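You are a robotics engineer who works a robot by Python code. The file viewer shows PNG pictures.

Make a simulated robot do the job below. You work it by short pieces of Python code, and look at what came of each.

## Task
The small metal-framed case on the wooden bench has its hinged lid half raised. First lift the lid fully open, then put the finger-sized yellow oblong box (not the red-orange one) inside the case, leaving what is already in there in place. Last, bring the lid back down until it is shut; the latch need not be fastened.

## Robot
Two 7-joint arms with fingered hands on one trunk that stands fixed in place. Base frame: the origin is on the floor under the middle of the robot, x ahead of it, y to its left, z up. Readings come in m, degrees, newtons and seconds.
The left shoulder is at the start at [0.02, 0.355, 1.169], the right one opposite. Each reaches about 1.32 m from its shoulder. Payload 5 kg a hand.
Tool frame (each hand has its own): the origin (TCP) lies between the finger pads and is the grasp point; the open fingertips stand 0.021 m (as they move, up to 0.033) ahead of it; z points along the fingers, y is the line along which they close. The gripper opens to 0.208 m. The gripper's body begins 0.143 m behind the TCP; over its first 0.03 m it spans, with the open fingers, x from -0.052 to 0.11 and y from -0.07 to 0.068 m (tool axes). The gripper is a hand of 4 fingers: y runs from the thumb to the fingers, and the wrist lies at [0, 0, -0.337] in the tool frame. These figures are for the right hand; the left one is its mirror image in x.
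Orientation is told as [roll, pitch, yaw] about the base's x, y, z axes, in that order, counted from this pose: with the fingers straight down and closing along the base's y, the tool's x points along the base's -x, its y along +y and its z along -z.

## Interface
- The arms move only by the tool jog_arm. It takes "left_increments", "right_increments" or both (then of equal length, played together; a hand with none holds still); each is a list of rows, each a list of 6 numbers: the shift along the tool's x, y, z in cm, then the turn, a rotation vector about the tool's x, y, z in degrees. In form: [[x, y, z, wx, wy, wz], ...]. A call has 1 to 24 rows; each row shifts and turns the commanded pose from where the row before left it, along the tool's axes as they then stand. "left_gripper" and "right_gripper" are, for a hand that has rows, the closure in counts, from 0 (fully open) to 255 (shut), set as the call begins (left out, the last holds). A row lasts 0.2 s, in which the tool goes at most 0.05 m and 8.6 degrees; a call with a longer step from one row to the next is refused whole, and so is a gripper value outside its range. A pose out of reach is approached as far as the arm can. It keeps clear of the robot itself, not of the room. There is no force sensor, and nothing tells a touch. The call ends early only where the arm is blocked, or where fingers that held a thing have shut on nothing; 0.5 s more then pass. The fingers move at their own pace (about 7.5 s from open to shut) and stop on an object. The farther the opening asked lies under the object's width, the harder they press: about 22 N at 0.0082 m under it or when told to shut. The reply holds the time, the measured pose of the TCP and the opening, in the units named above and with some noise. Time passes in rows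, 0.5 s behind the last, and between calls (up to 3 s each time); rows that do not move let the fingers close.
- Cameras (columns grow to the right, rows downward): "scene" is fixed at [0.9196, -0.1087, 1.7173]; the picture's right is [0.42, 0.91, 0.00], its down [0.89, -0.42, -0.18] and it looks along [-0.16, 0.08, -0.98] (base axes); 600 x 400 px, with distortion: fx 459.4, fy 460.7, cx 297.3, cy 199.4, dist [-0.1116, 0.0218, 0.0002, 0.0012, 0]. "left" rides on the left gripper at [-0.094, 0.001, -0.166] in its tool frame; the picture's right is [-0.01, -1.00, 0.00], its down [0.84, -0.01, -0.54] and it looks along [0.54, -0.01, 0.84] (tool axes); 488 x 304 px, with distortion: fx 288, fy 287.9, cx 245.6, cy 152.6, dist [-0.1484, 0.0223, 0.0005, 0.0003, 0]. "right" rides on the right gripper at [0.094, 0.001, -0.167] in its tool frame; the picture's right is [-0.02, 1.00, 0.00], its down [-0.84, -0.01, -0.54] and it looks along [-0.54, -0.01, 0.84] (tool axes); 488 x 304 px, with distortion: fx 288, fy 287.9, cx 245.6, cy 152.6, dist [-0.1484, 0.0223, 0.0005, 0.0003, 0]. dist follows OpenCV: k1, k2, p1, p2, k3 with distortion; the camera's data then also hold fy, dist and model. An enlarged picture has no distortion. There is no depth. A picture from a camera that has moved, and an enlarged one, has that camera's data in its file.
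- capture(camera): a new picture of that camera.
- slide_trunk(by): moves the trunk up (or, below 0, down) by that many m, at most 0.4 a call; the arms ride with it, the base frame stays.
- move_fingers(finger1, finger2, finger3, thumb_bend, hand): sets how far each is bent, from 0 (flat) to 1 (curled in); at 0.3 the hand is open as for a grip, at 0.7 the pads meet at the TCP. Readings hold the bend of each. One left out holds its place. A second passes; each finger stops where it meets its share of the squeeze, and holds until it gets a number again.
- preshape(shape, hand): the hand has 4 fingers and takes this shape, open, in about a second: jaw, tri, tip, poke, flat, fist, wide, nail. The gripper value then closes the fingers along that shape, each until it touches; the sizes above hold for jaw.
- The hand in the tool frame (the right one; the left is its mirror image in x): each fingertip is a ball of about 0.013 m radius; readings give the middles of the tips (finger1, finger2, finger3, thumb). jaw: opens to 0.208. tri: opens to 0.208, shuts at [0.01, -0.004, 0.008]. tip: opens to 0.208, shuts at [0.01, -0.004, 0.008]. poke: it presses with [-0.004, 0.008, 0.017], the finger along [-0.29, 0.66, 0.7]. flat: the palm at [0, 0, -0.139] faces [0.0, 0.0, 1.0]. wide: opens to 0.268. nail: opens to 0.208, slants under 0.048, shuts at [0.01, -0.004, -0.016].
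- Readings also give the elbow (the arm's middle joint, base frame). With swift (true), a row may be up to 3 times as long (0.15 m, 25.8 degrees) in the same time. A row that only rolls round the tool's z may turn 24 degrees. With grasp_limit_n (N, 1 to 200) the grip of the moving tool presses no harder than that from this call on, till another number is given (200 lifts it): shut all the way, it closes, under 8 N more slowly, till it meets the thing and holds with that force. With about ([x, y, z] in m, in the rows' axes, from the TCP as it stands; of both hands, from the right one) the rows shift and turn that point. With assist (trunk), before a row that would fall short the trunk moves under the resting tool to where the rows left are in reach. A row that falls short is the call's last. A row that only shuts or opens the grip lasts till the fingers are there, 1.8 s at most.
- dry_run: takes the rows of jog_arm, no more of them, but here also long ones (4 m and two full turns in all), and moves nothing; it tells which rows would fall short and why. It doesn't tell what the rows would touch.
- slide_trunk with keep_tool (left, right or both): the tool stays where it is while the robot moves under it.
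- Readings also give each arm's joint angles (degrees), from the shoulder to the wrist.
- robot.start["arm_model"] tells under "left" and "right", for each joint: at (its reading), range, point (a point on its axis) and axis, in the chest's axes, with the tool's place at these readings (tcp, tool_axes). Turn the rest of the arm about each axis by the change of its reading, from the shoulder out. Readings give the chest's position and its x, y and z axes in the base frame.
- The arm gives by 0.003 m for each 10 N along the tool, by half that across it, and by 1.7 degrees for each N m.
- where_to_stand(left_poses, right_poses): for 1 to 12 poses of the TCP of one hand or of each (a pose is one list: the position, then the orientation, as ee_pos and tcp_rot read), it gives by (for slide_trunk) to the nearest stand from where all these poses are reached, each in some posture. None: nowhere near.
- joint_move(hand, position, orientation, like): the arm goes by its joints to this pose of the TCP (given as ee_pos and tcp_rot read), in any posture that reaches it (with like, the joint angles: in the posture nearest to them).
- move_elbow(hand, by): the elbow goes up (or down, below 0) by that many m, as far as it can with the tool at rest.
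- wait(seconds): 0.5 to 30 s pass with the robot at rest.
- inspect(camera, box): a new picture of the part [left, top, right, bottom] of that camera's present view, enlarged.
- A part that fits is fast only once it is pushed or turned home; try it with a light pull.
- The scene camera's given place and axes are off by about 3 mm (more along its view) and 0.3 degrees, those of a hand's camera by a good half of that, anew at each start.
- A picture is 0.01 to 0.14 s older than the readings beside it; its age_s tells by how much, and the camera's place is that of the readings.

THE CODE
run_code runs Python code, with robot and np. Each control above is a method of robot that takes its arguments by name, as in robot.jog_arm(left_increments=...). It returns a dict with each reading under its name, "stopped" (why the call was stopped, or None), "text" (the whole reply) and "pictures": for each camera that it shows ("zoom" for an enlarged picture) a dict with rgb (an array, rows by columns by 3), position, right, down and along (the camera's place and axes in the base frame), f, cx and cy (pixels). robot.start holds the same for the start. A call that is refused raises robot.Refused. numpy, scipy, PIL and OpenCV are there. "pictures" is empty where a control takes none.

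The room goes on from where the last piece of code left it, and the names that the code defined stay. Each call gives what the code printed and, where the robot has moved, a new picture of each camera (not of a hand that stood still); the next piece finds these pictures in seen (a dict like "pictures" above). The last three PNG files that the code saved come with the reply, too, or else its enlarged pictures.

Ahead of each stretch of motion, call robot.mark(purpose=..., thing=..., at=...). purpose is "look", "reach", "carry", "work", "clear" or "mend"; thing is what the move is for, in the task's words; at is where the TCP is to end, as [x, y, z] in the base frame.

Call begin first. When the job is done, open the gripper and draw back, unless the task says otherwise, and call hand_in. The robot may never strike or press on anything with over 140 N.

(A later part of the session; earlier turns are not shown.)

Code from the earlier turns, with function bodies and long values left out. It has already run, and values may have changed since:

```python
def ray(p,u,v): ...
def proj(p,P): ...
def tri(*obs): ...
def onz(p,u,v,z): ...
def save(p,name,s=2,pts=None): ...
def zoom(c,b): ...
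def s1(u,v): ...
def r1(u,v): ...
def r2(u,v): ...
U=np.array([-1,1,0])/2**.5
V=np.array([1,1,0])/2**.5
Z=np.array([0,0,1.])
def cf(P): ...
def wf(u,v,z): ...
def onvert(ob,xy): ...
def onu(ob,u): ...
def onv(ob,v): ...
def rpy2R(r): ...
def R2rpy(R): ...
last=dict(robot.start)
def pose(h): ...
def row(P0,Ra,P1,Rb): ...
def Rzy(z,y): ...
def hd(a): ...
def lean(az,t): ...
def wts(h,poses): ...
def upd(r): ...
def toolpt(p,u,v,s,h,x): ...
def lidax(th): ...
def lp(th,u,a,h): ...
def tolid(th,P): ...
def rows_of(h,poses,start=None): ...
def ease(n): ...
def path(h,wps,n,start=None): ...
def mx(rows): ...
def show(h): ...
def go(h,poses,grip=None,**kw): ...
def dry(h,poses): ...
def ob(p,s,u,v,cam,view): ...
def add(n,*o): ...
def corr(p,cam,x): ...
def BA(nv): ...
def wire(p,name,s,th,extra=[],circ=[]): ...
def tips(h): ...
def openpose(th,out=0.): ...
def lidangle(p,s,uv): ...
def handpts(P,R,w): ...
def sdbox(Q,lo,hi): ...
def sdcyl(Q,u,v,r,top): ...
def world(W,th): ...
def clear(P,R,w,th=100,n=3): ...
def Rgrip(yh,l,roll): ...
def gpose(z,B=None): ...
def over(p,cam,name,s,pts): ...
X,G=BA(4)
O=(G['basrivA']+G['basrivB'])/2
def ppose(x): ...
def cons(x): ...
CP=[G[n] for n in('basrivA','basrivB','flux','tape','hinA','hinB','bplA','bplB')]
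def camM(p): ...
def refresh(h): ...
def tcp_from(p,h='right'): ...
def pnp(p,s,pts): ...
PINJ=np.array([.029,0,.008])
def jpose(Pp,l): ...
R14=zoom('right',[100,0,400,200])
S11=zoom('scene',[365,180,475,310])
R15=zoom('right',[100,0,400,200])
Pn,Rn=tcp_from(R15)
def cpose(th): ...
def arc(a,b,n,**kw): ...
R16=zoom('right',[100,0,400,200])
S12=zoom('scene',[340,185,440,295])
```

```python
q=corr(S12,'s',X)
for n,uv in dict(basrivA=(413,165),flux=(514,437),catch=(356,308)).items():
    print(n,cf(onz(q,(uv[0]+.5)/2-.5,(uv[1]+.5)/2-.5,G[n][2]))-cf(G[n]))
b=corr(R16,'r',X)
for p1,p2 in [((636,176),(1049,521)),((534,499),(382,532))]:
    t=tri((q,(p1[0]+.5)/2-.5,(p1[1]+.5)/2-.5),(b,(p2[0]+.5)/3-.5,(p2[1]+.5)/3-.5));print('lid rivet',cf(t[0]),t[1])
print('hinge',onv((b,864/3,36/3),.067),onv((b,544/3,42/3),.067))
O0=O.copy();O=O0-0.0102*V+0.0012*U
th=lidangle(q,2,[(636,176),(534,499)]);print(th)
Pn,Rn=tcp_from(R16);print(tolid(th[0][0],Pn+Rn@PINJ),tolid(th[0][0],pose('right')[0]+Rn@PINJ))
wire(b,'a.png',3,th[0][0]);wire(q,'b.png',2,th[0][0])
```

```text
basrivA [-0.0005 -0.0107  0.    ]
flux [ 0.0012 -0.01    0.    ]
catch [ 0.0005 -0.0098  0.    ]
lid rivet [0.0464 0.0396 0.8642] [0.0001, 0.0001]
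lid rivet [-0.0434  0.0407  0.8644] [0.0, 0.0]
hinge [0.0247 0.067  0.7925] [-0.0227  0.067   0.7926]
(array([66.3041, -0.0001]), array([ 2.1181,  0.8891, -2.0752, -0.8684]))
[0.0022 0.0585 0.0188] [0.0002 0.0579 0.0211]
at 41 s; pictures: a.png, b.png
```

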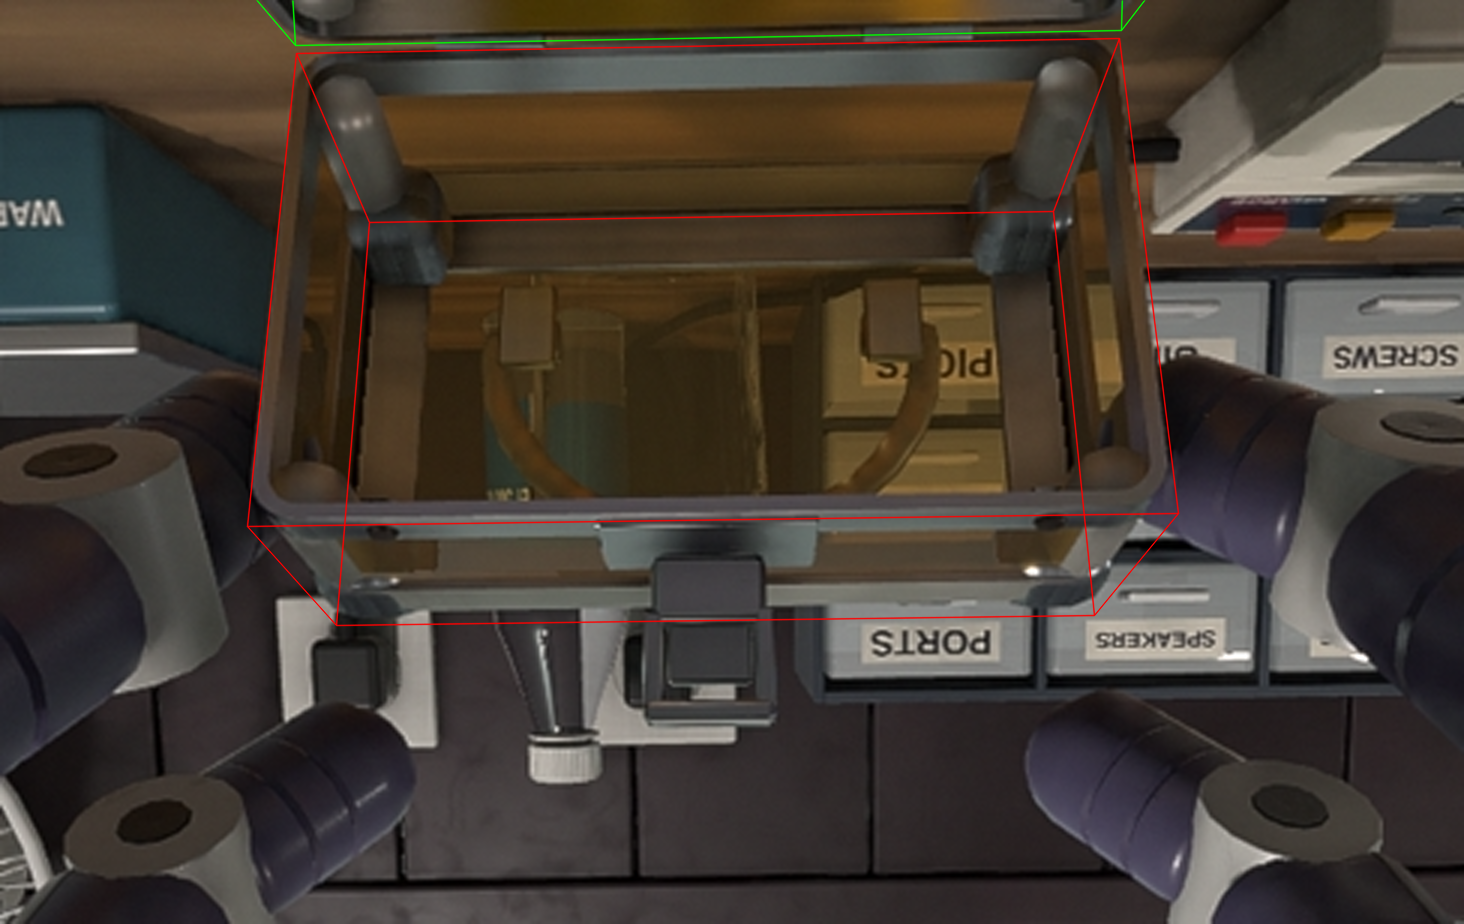

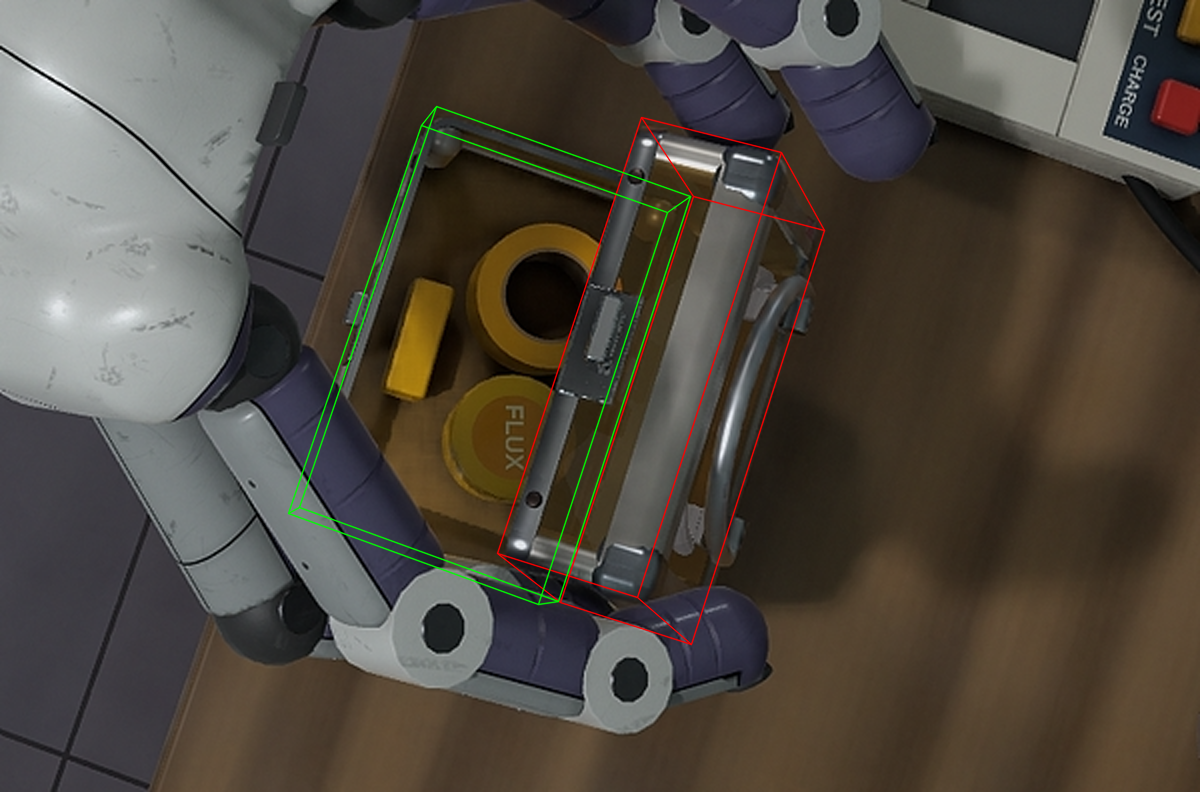

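```python
def cpose(th):
    l=np.interp(th,[-5,0,15,30,45,66.3],[88,88,88,87,83,65.5]);k=np.interp(th,[-5,0,30,54,66.3],[.90,.90,.93,.965,1])
    return jpose(lp(th,.001,.0585*k,.0198*k),l)
print(robot.dry_run(right_increments=rows_of('right',[cpose(t) for t in np.linspace(63,-3,23)],start=cpose(66.3)))['text'])
```

```text
every row is in reach
right fingertips at the last pose, as now bent (base frame): [[0.836, 0.115, 0.807], [0.841, 0.114, 0.865], [0.935, 0.019, 0.865], [0.938, 0.013, 0.807]]
at 41 s; pictures: scene
```

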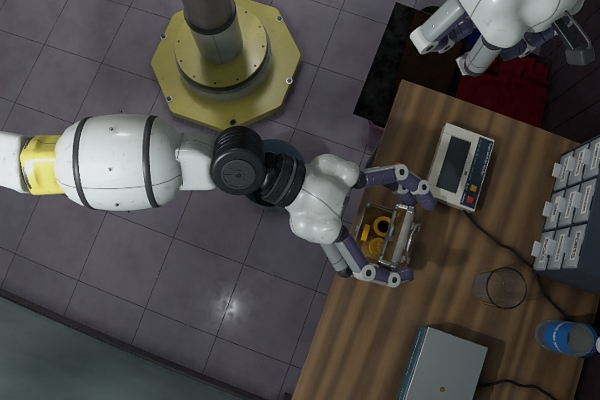

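```python
robot.mark(purpose='work',thing='lid of the case',at=[float(x) for x in cpose(0)[0]])
arc(66.3,28,11)
S13=zoom('scene',[340,185,440,295]);wire(corr(S13,'s',X),'b.png',2,28,[],tips('right'))
R17=zoom('right',[100,0,400,200]);wire(corr(R17,'r',X),'a.png',3,28,[],tips('right'))
```

```text
(np.float64(0.66), np.float64(3.7))
t 43.3 stopped None {'ee_pos': [0.8896, 0.0696, 0.8638], 'tcp_rot': [3.9, -86.9, 40.9], 'width': 0.1162, 'shape': 'nail', 'bend': [0.47, 0.49, 0.49, 0.47], 'fingertips': [[0.0283, 0.0711, 0.0097], [-0.0291, 0.0678, 0.0092], [-0.0286, -0.0666, 0.0094], [0.0281, -0.0729, 0.0091]], 'joint angles': [39.9, 22.2, -53.8, 94.7, -162.4, 16.5, 116.7], 'elbow': [0.348, -0.5192, 0.81], "joints allow a turn about the tool's z of": [130.0, -290.0]} chest [-0.0001, 0.0005, 1.1703]
tips in case frame [array([0.0718, 0.04  , 0.8353]), array([0.0683, 0.0426, 0.8926]), array([-0.0661,  0.0423,  0.8916]), array([-0.0722,  0.0389,  0.835 ])]
err [ 0.2287 -0.3252  0.2259]
at 43 s; pictures: scene, right, b.png, a.png
```

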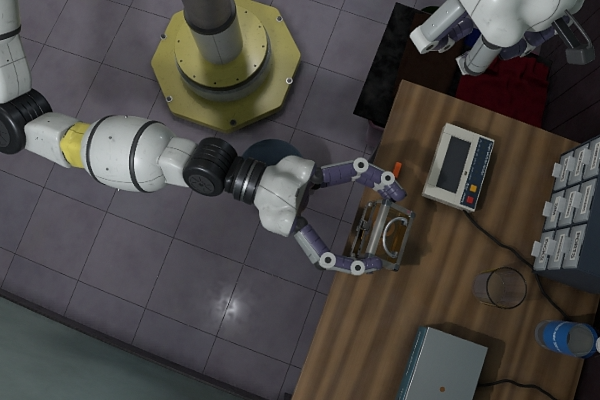

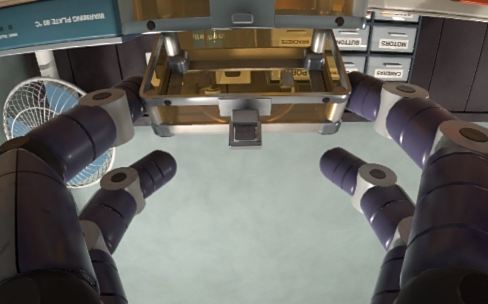

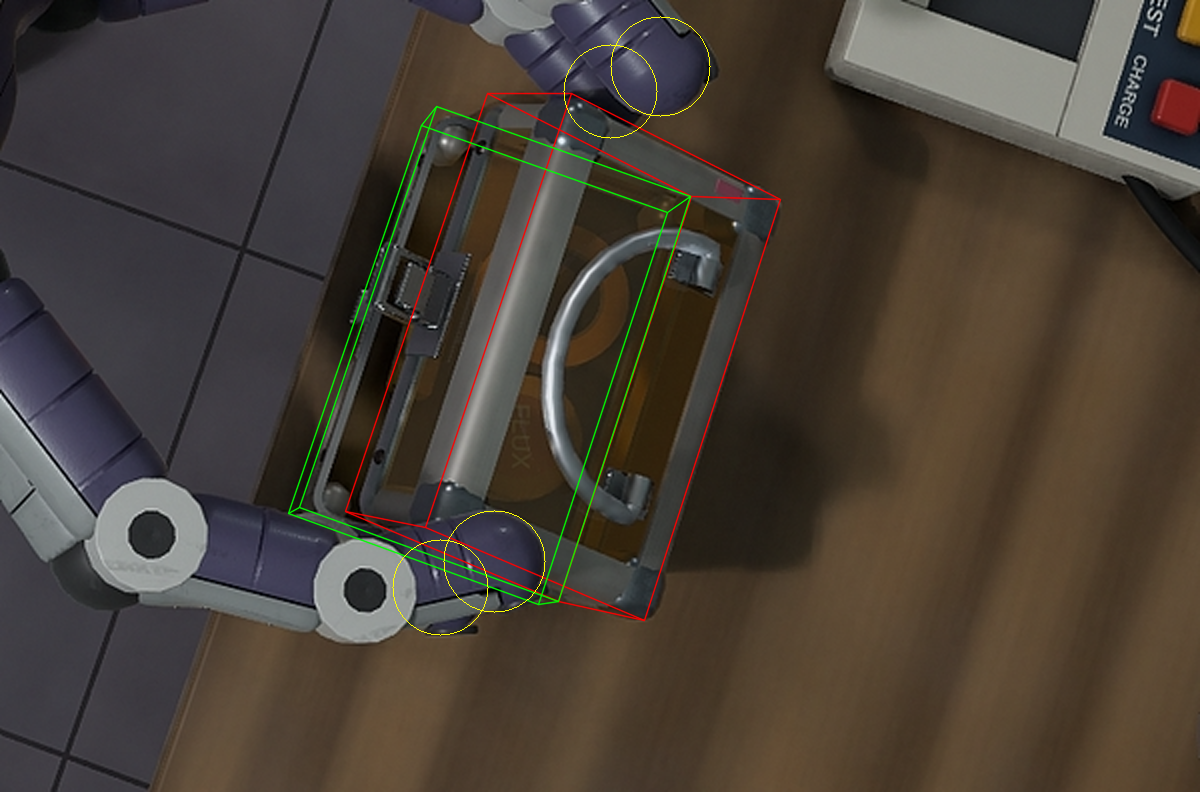

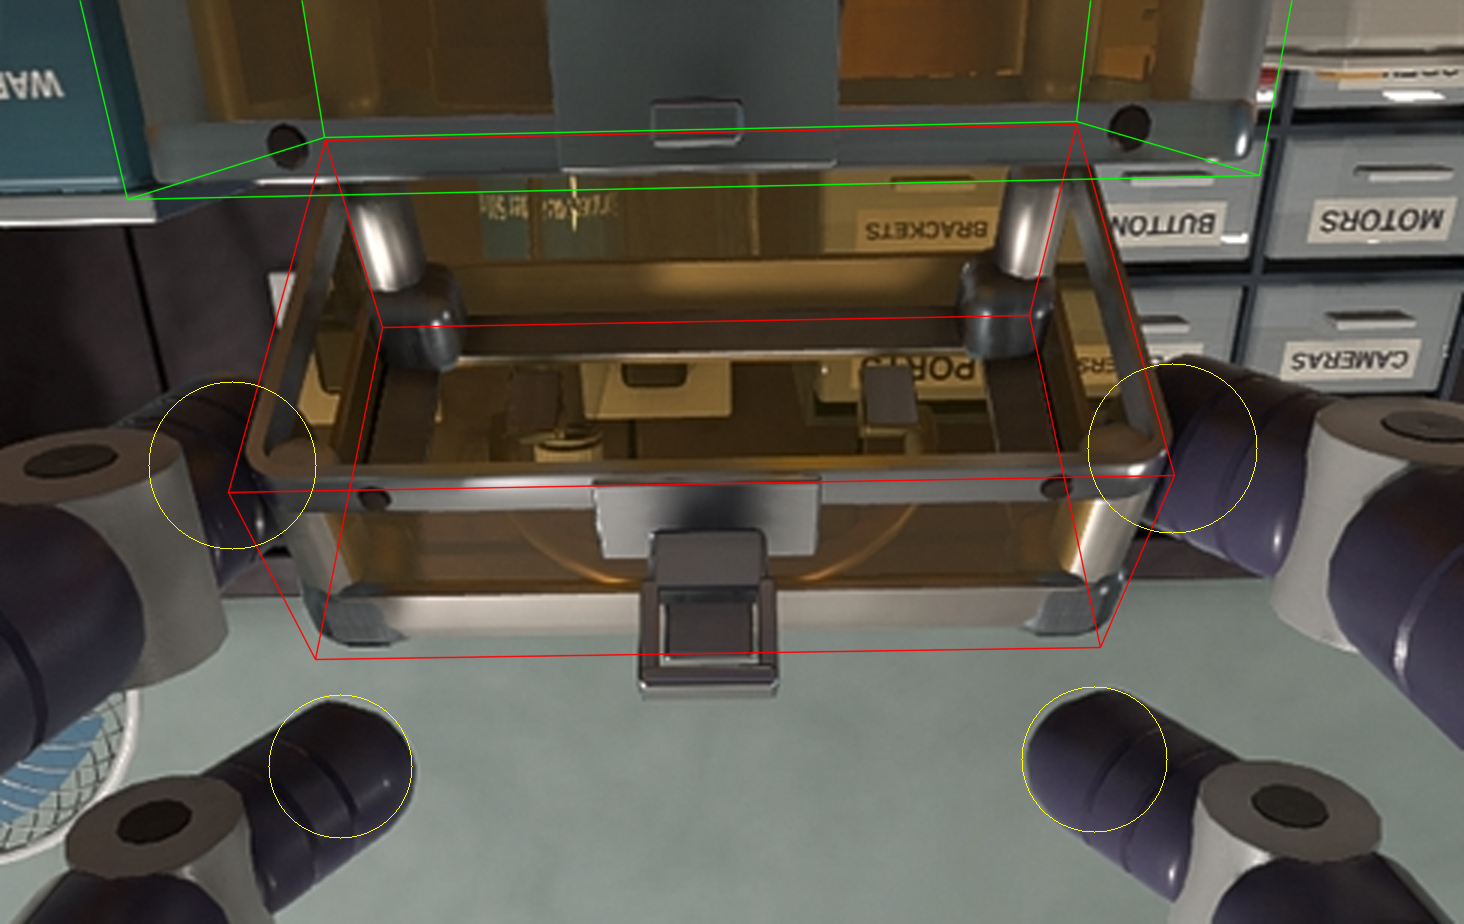

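```python
arc(28,-1.5,9)
S14=zoom('scene',[340,185,440,295]);wire(corr(S14,'s',X),'b.png',2,0,[],tips('right'))
R18=zoom('right',[100,0,400,200]);save(R18,'a.png',3)
```

```text
(np.float64(0.43), np.float64(0.28))
t 45.6 stopped None {'ee_pos': [0.879, 0.0595, 0.8391], 'tcp_rot': [2.1, -87.7, 43.0], 'width': 0.1162, 'shape': 'nail', 'bend': [0.48, 0.49, 0.49, 0.47], 'fingertips': [[0.0283, 0.0711, 0.0097], [-0.0291, 0.0678, 0.0092], [-0.0286, -0.0666, 0.0094], [0.0281, -0.0729, 0.0091]], 'joint angles': [32.6, 19.4, -46.0, 94.7, -148.3, 16.1, 94.9], 'elbow': [0.3057, -0.4987, 0.7685], "joints allow a turn about the tool's z of": [140.0, -290.0]} chest [0.0, 0.0004, 1.1708]
tips in case frame [array([0.0721, 0.0254, 0.8105]), array([0.0687, 0.0272, 0.8679]), array([-0.0657,  0.0276,  0.8672]), array([-0.0719,  0.025 ,  0.8106])]
err [-0.3059 -0.3598  0.9028]
at 46 s; pictures: scene, right, b.png, a.png
```

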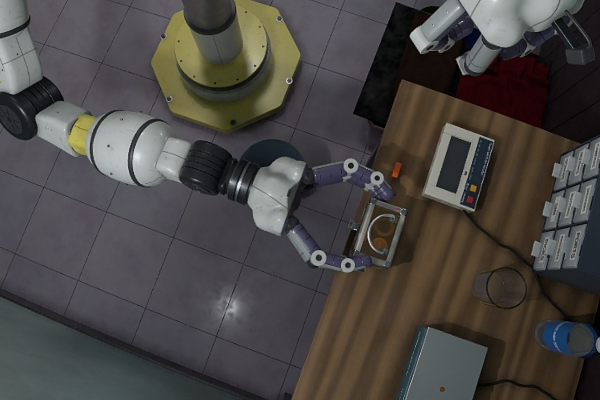

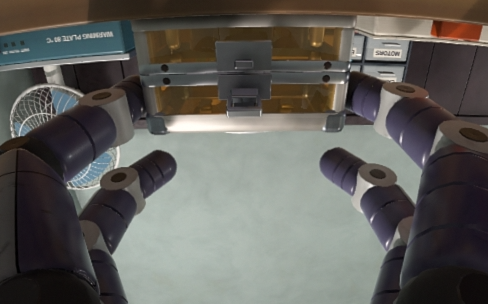

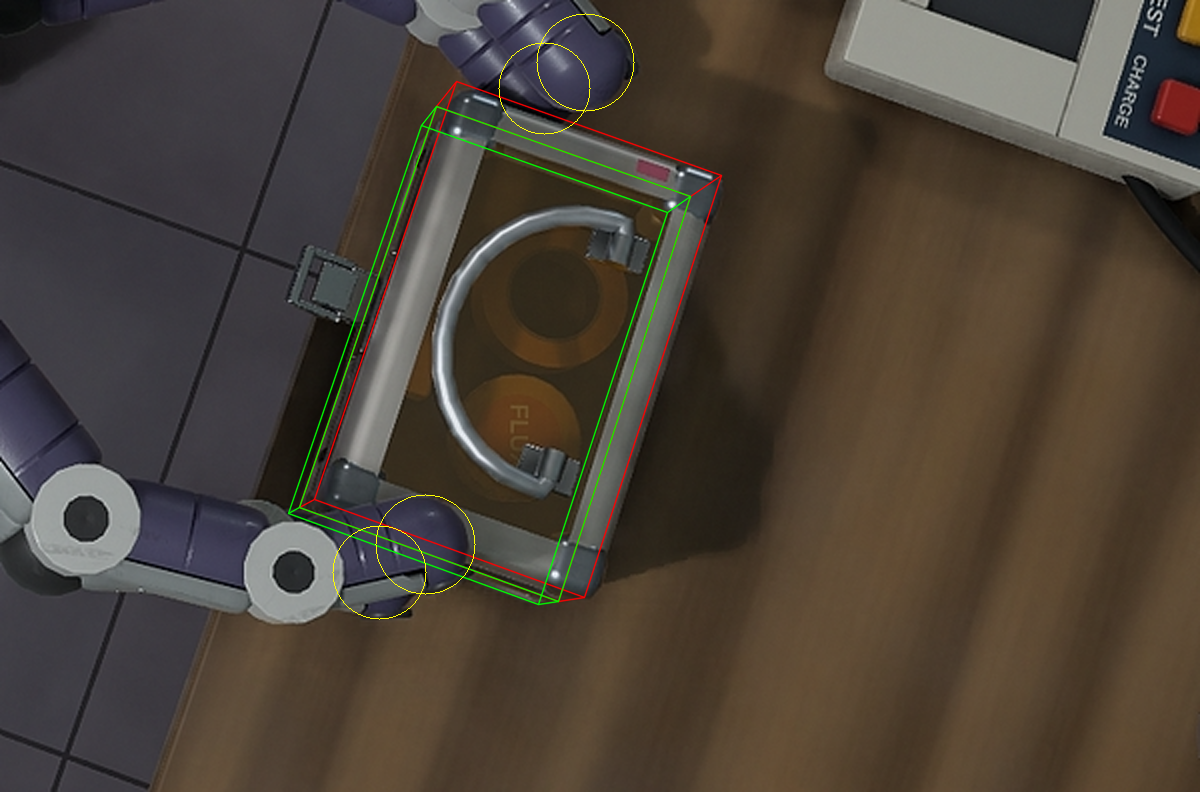

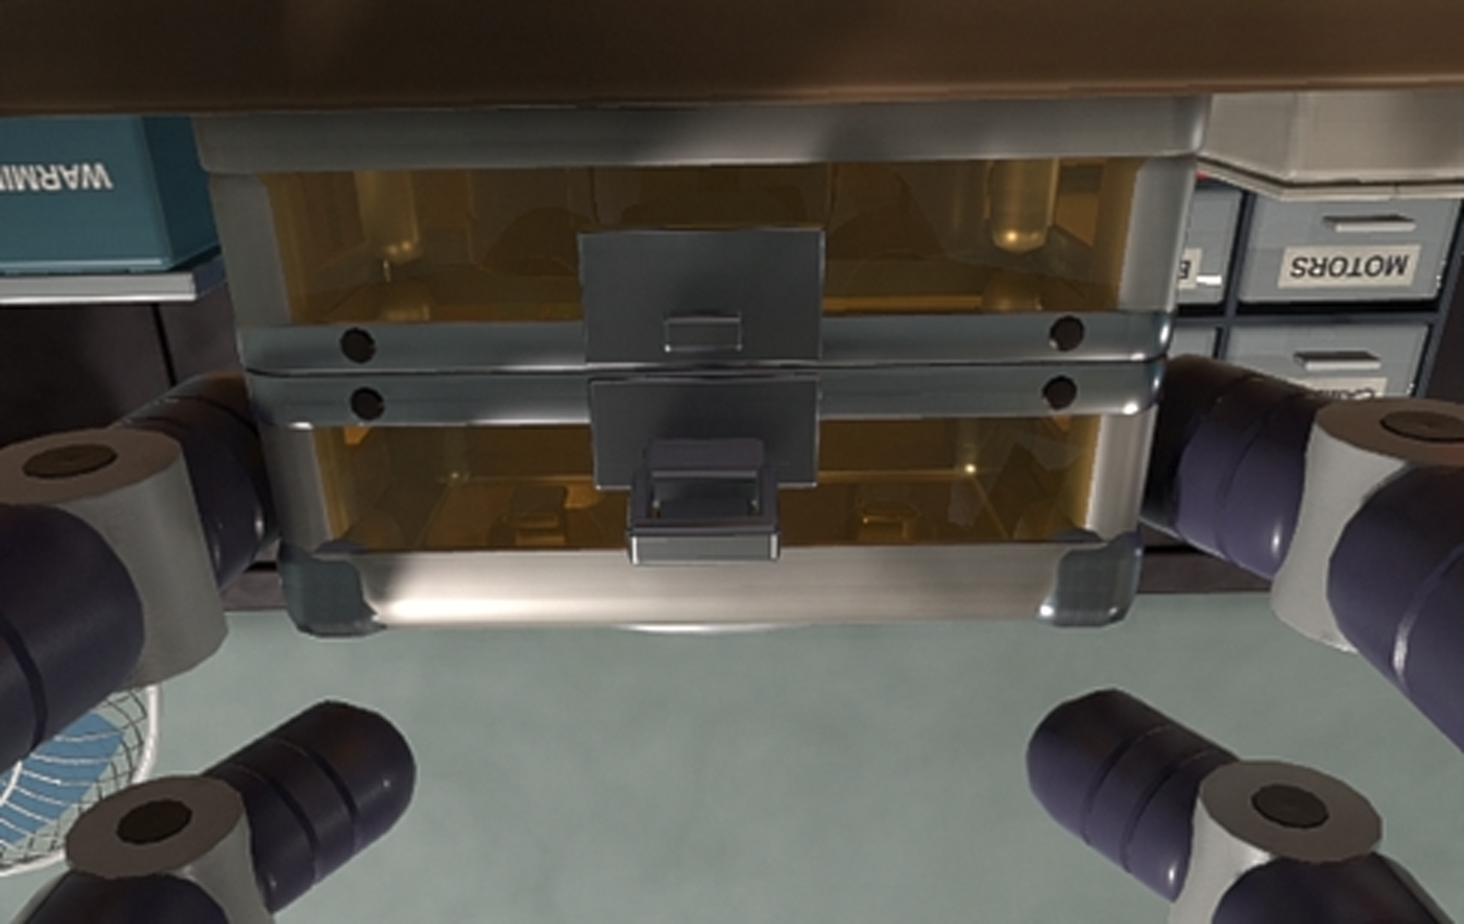

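```python
P,R=pose('right');end=(P-0.12*V+0.06*Z,R)
t=dry('right',path('right',[end],10));print(t)
if t.startswith('every'):
    robot.mark(purpose='clear',thing='lid of the case',at=[float(x) for x in end[0]])
    upd(robot.jog_arm(right_increments=[[0]*6],right_gripper=85));show('right')
    if last['right_width']>0.132: go('right',path('right',[end],11),grip=0)
S15=zoom('scene',[340,185,440,295]);save(S15,'b.png',2)
R19=zoom('right',[170,60,320,170]);save(R19,'a.png',3)
save(zoom('scene',[330,90,600,400]),'c.png',2)
```

```text
every row is in reach
right fingertips at the last pose, as now bent (base frame): [[0.752, 0.031, 0.868], [0.756, 0.029, 0.926], [0.851, -0.066, 0.926], [0.853, -0.071, 0.868]]
t 47.0 stopped None {'ee_pos': [0.8791, 0.0596, 0.8387], 'tcp_rot': [3.3, -87.7, 41.7], 'width': 0.1386, 'shape': 'nail', 'bend': [0.43, 0.44, 0.43, 0.44], 'fingertips': [[0.0298, 0.0819, 0.0083], [-0.0289, 0.0815, 0.0085], [-0.0292, -0.082, 0.0091], [0.0288, -0.0821, 0.0089]], 'joint angles': [32.5, 19.3, -45.9, 94.7, -148.4, 16.1, 95.0], 'elbow': [0.3057, -0.4987, 0.7685], "joints allow a turn about the tool's z of": [140.0, -290.0]} chest [0.0, 0.0005, 1.1708]
tips in case frame [array([0.0829, 0.0242, 0.8088]), array([0.0824, 0.0267, 0.8674]), array([-0.0811,  0.0273,  0.8673]), array([-0.0811,  0.0248,  0.8094])]
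t 49.7 stopped None {'ee_pos': [0.7953, -0.0255, 0.8998], 'tcp_rot': [3.7, -87.6, 41.2], 'width': 0.2066, 'shape': 'nail', 'bend': [0.3, 0.3, 0.3, 0.28], 'fingertips': [[0.0291, 0.1172, 0.0082], [-0.029, 0.1177, 0.0074], [-0.0285, -0.1165, 0.008], [0.0288, -0.1168, 0.0083]], 'joint angles': [24.1, 27.7, -37.1, 113.3, -145.5, 25.0, 94.4], 'elbow': [0.2363, -0.5719, 0.7577], "joints allow a turn about the tool's z of": [130.0, -290.0]} chest [0.0001, 0.0006, 1.1707]
tips in case frame [array([ 0.1173, -0.0952,  0.8707]), array([ 0.1176, -0.0935,  0.9288]), array([-0.1165, -0.0934,  0.9276]), array([-0.1167, -0.0955,  0.8704])]
err mm [ 1.1528 -0.1472  0.7   ]
at 50 s; pictures: scene, right, b.png, a.png, c.png
```

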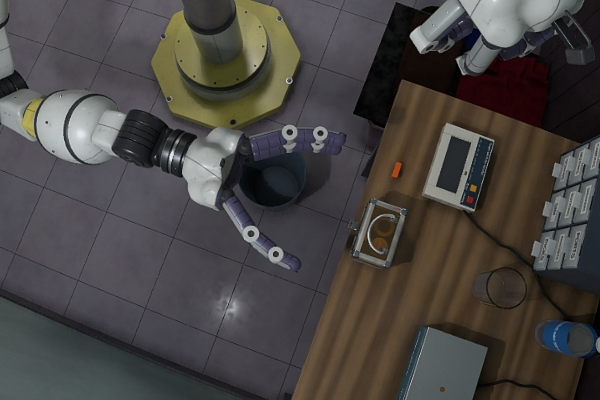

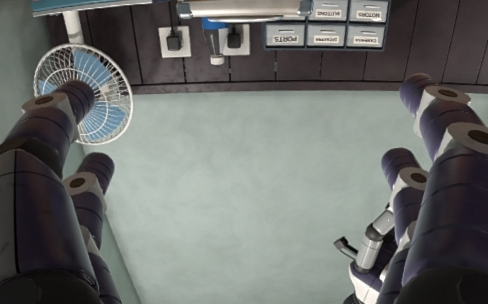

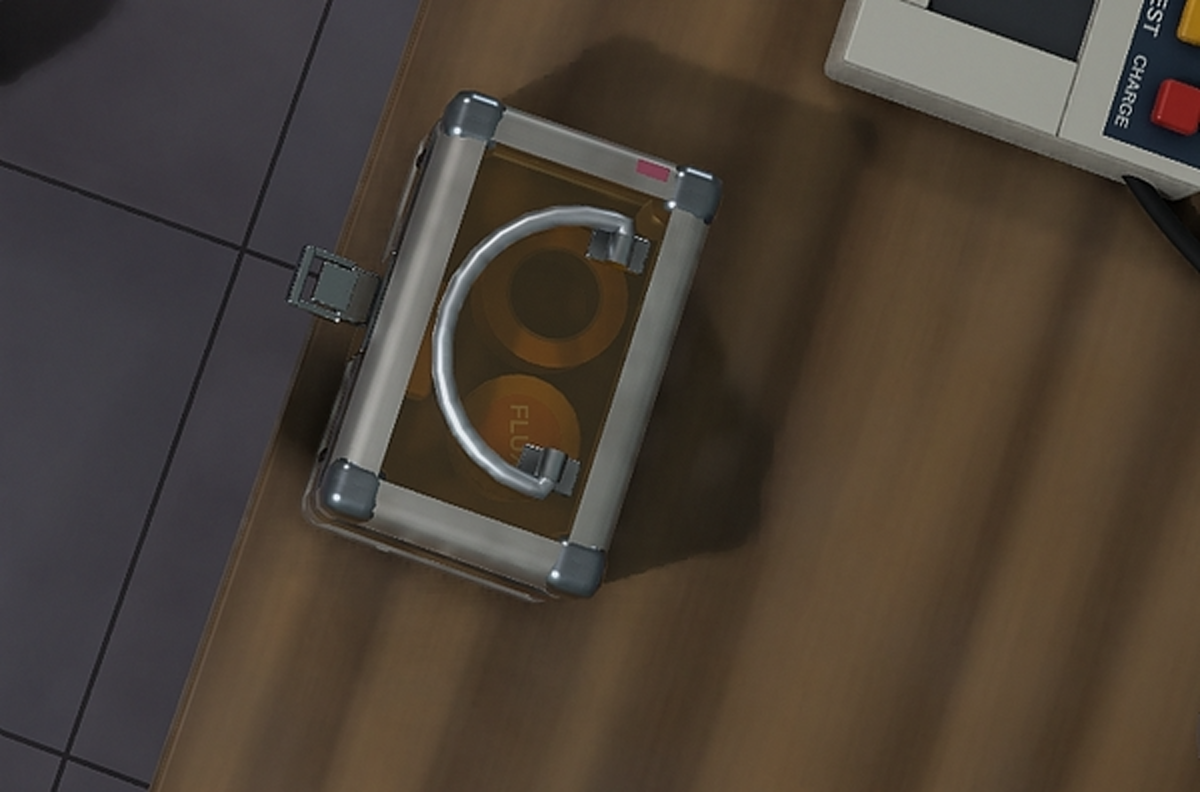

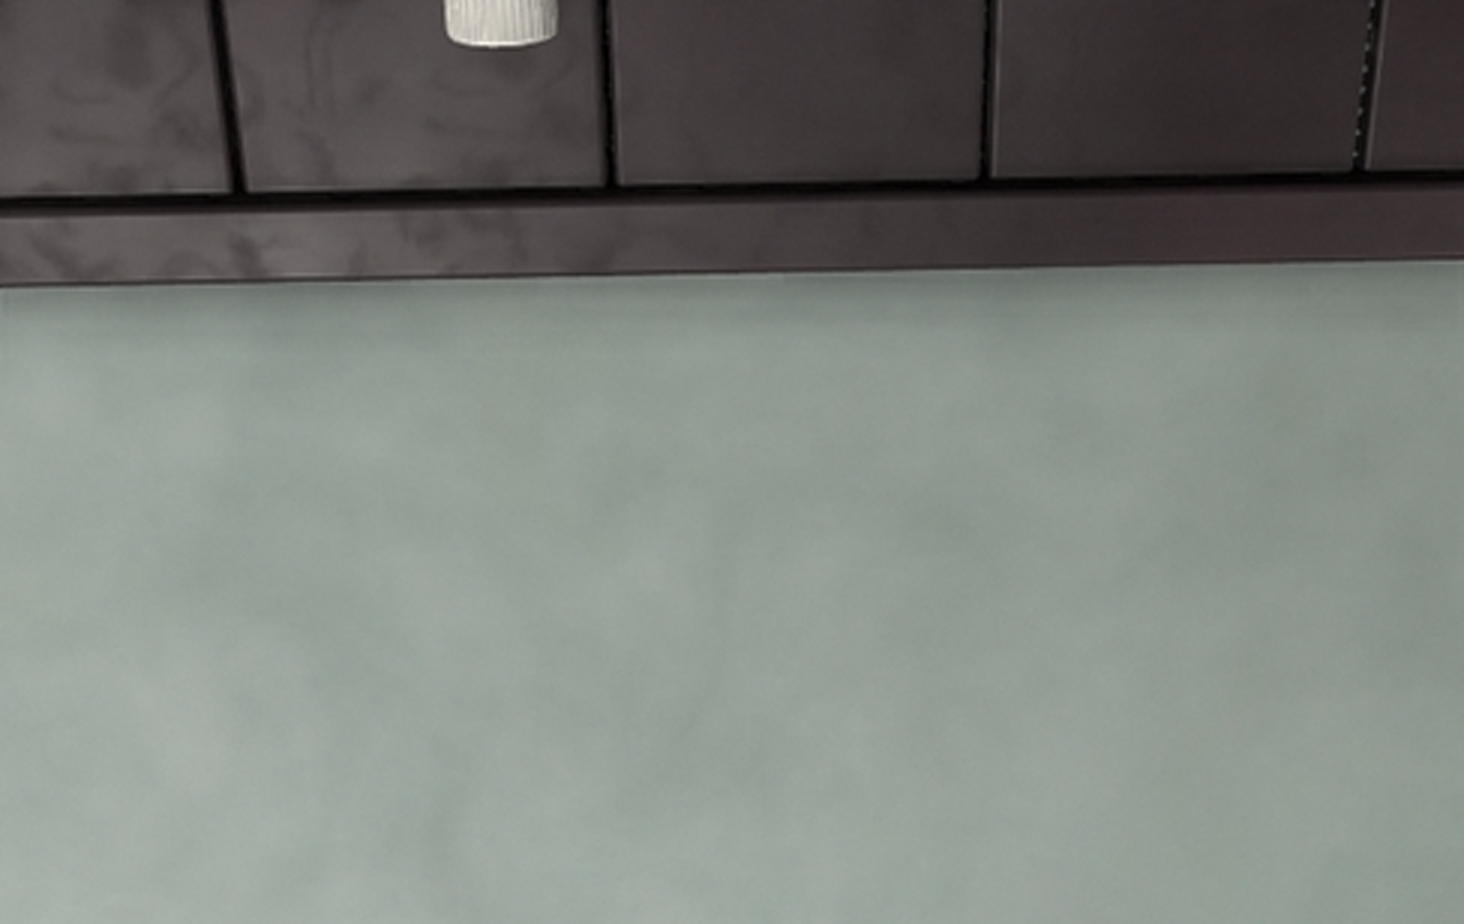

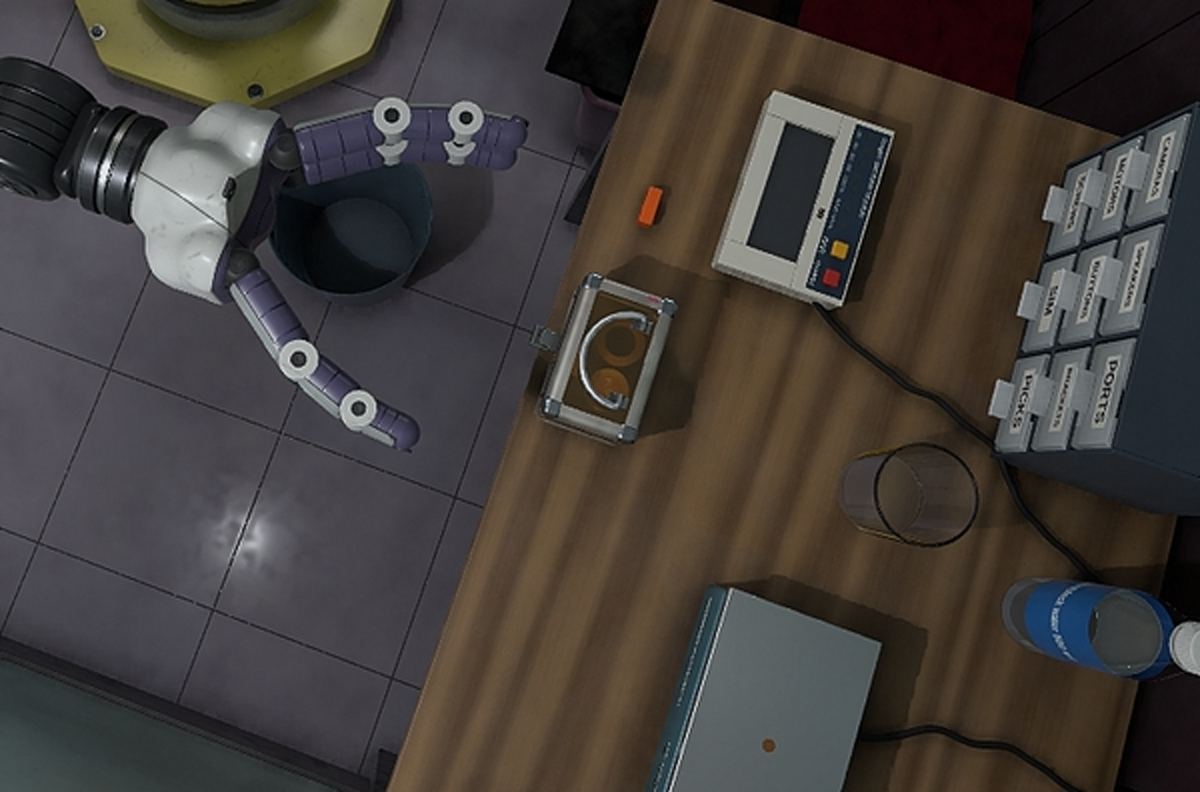

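```python
robot.mark(purpose='clear',thing='case',at=[float(x) for x in last['left_ee_pos']])
upd(robot.preshape(shape='jaw',hand='left'));print(last['left_width'],last['right_width'])
```

```text
0.1953 0.2066
at 51 s; pictures: scene, left
```

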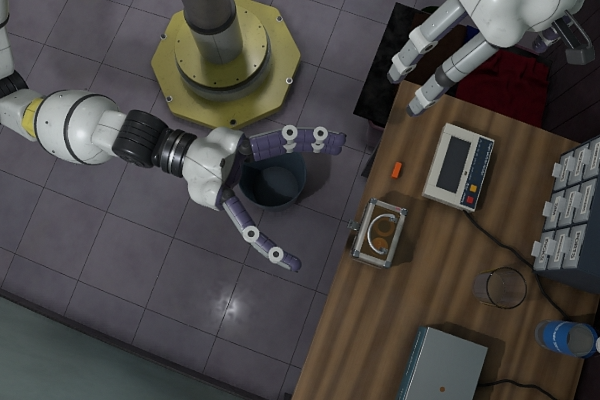

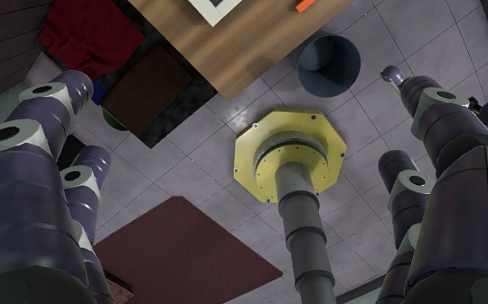

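Request:
hand_in()

```text
Handed in.
```

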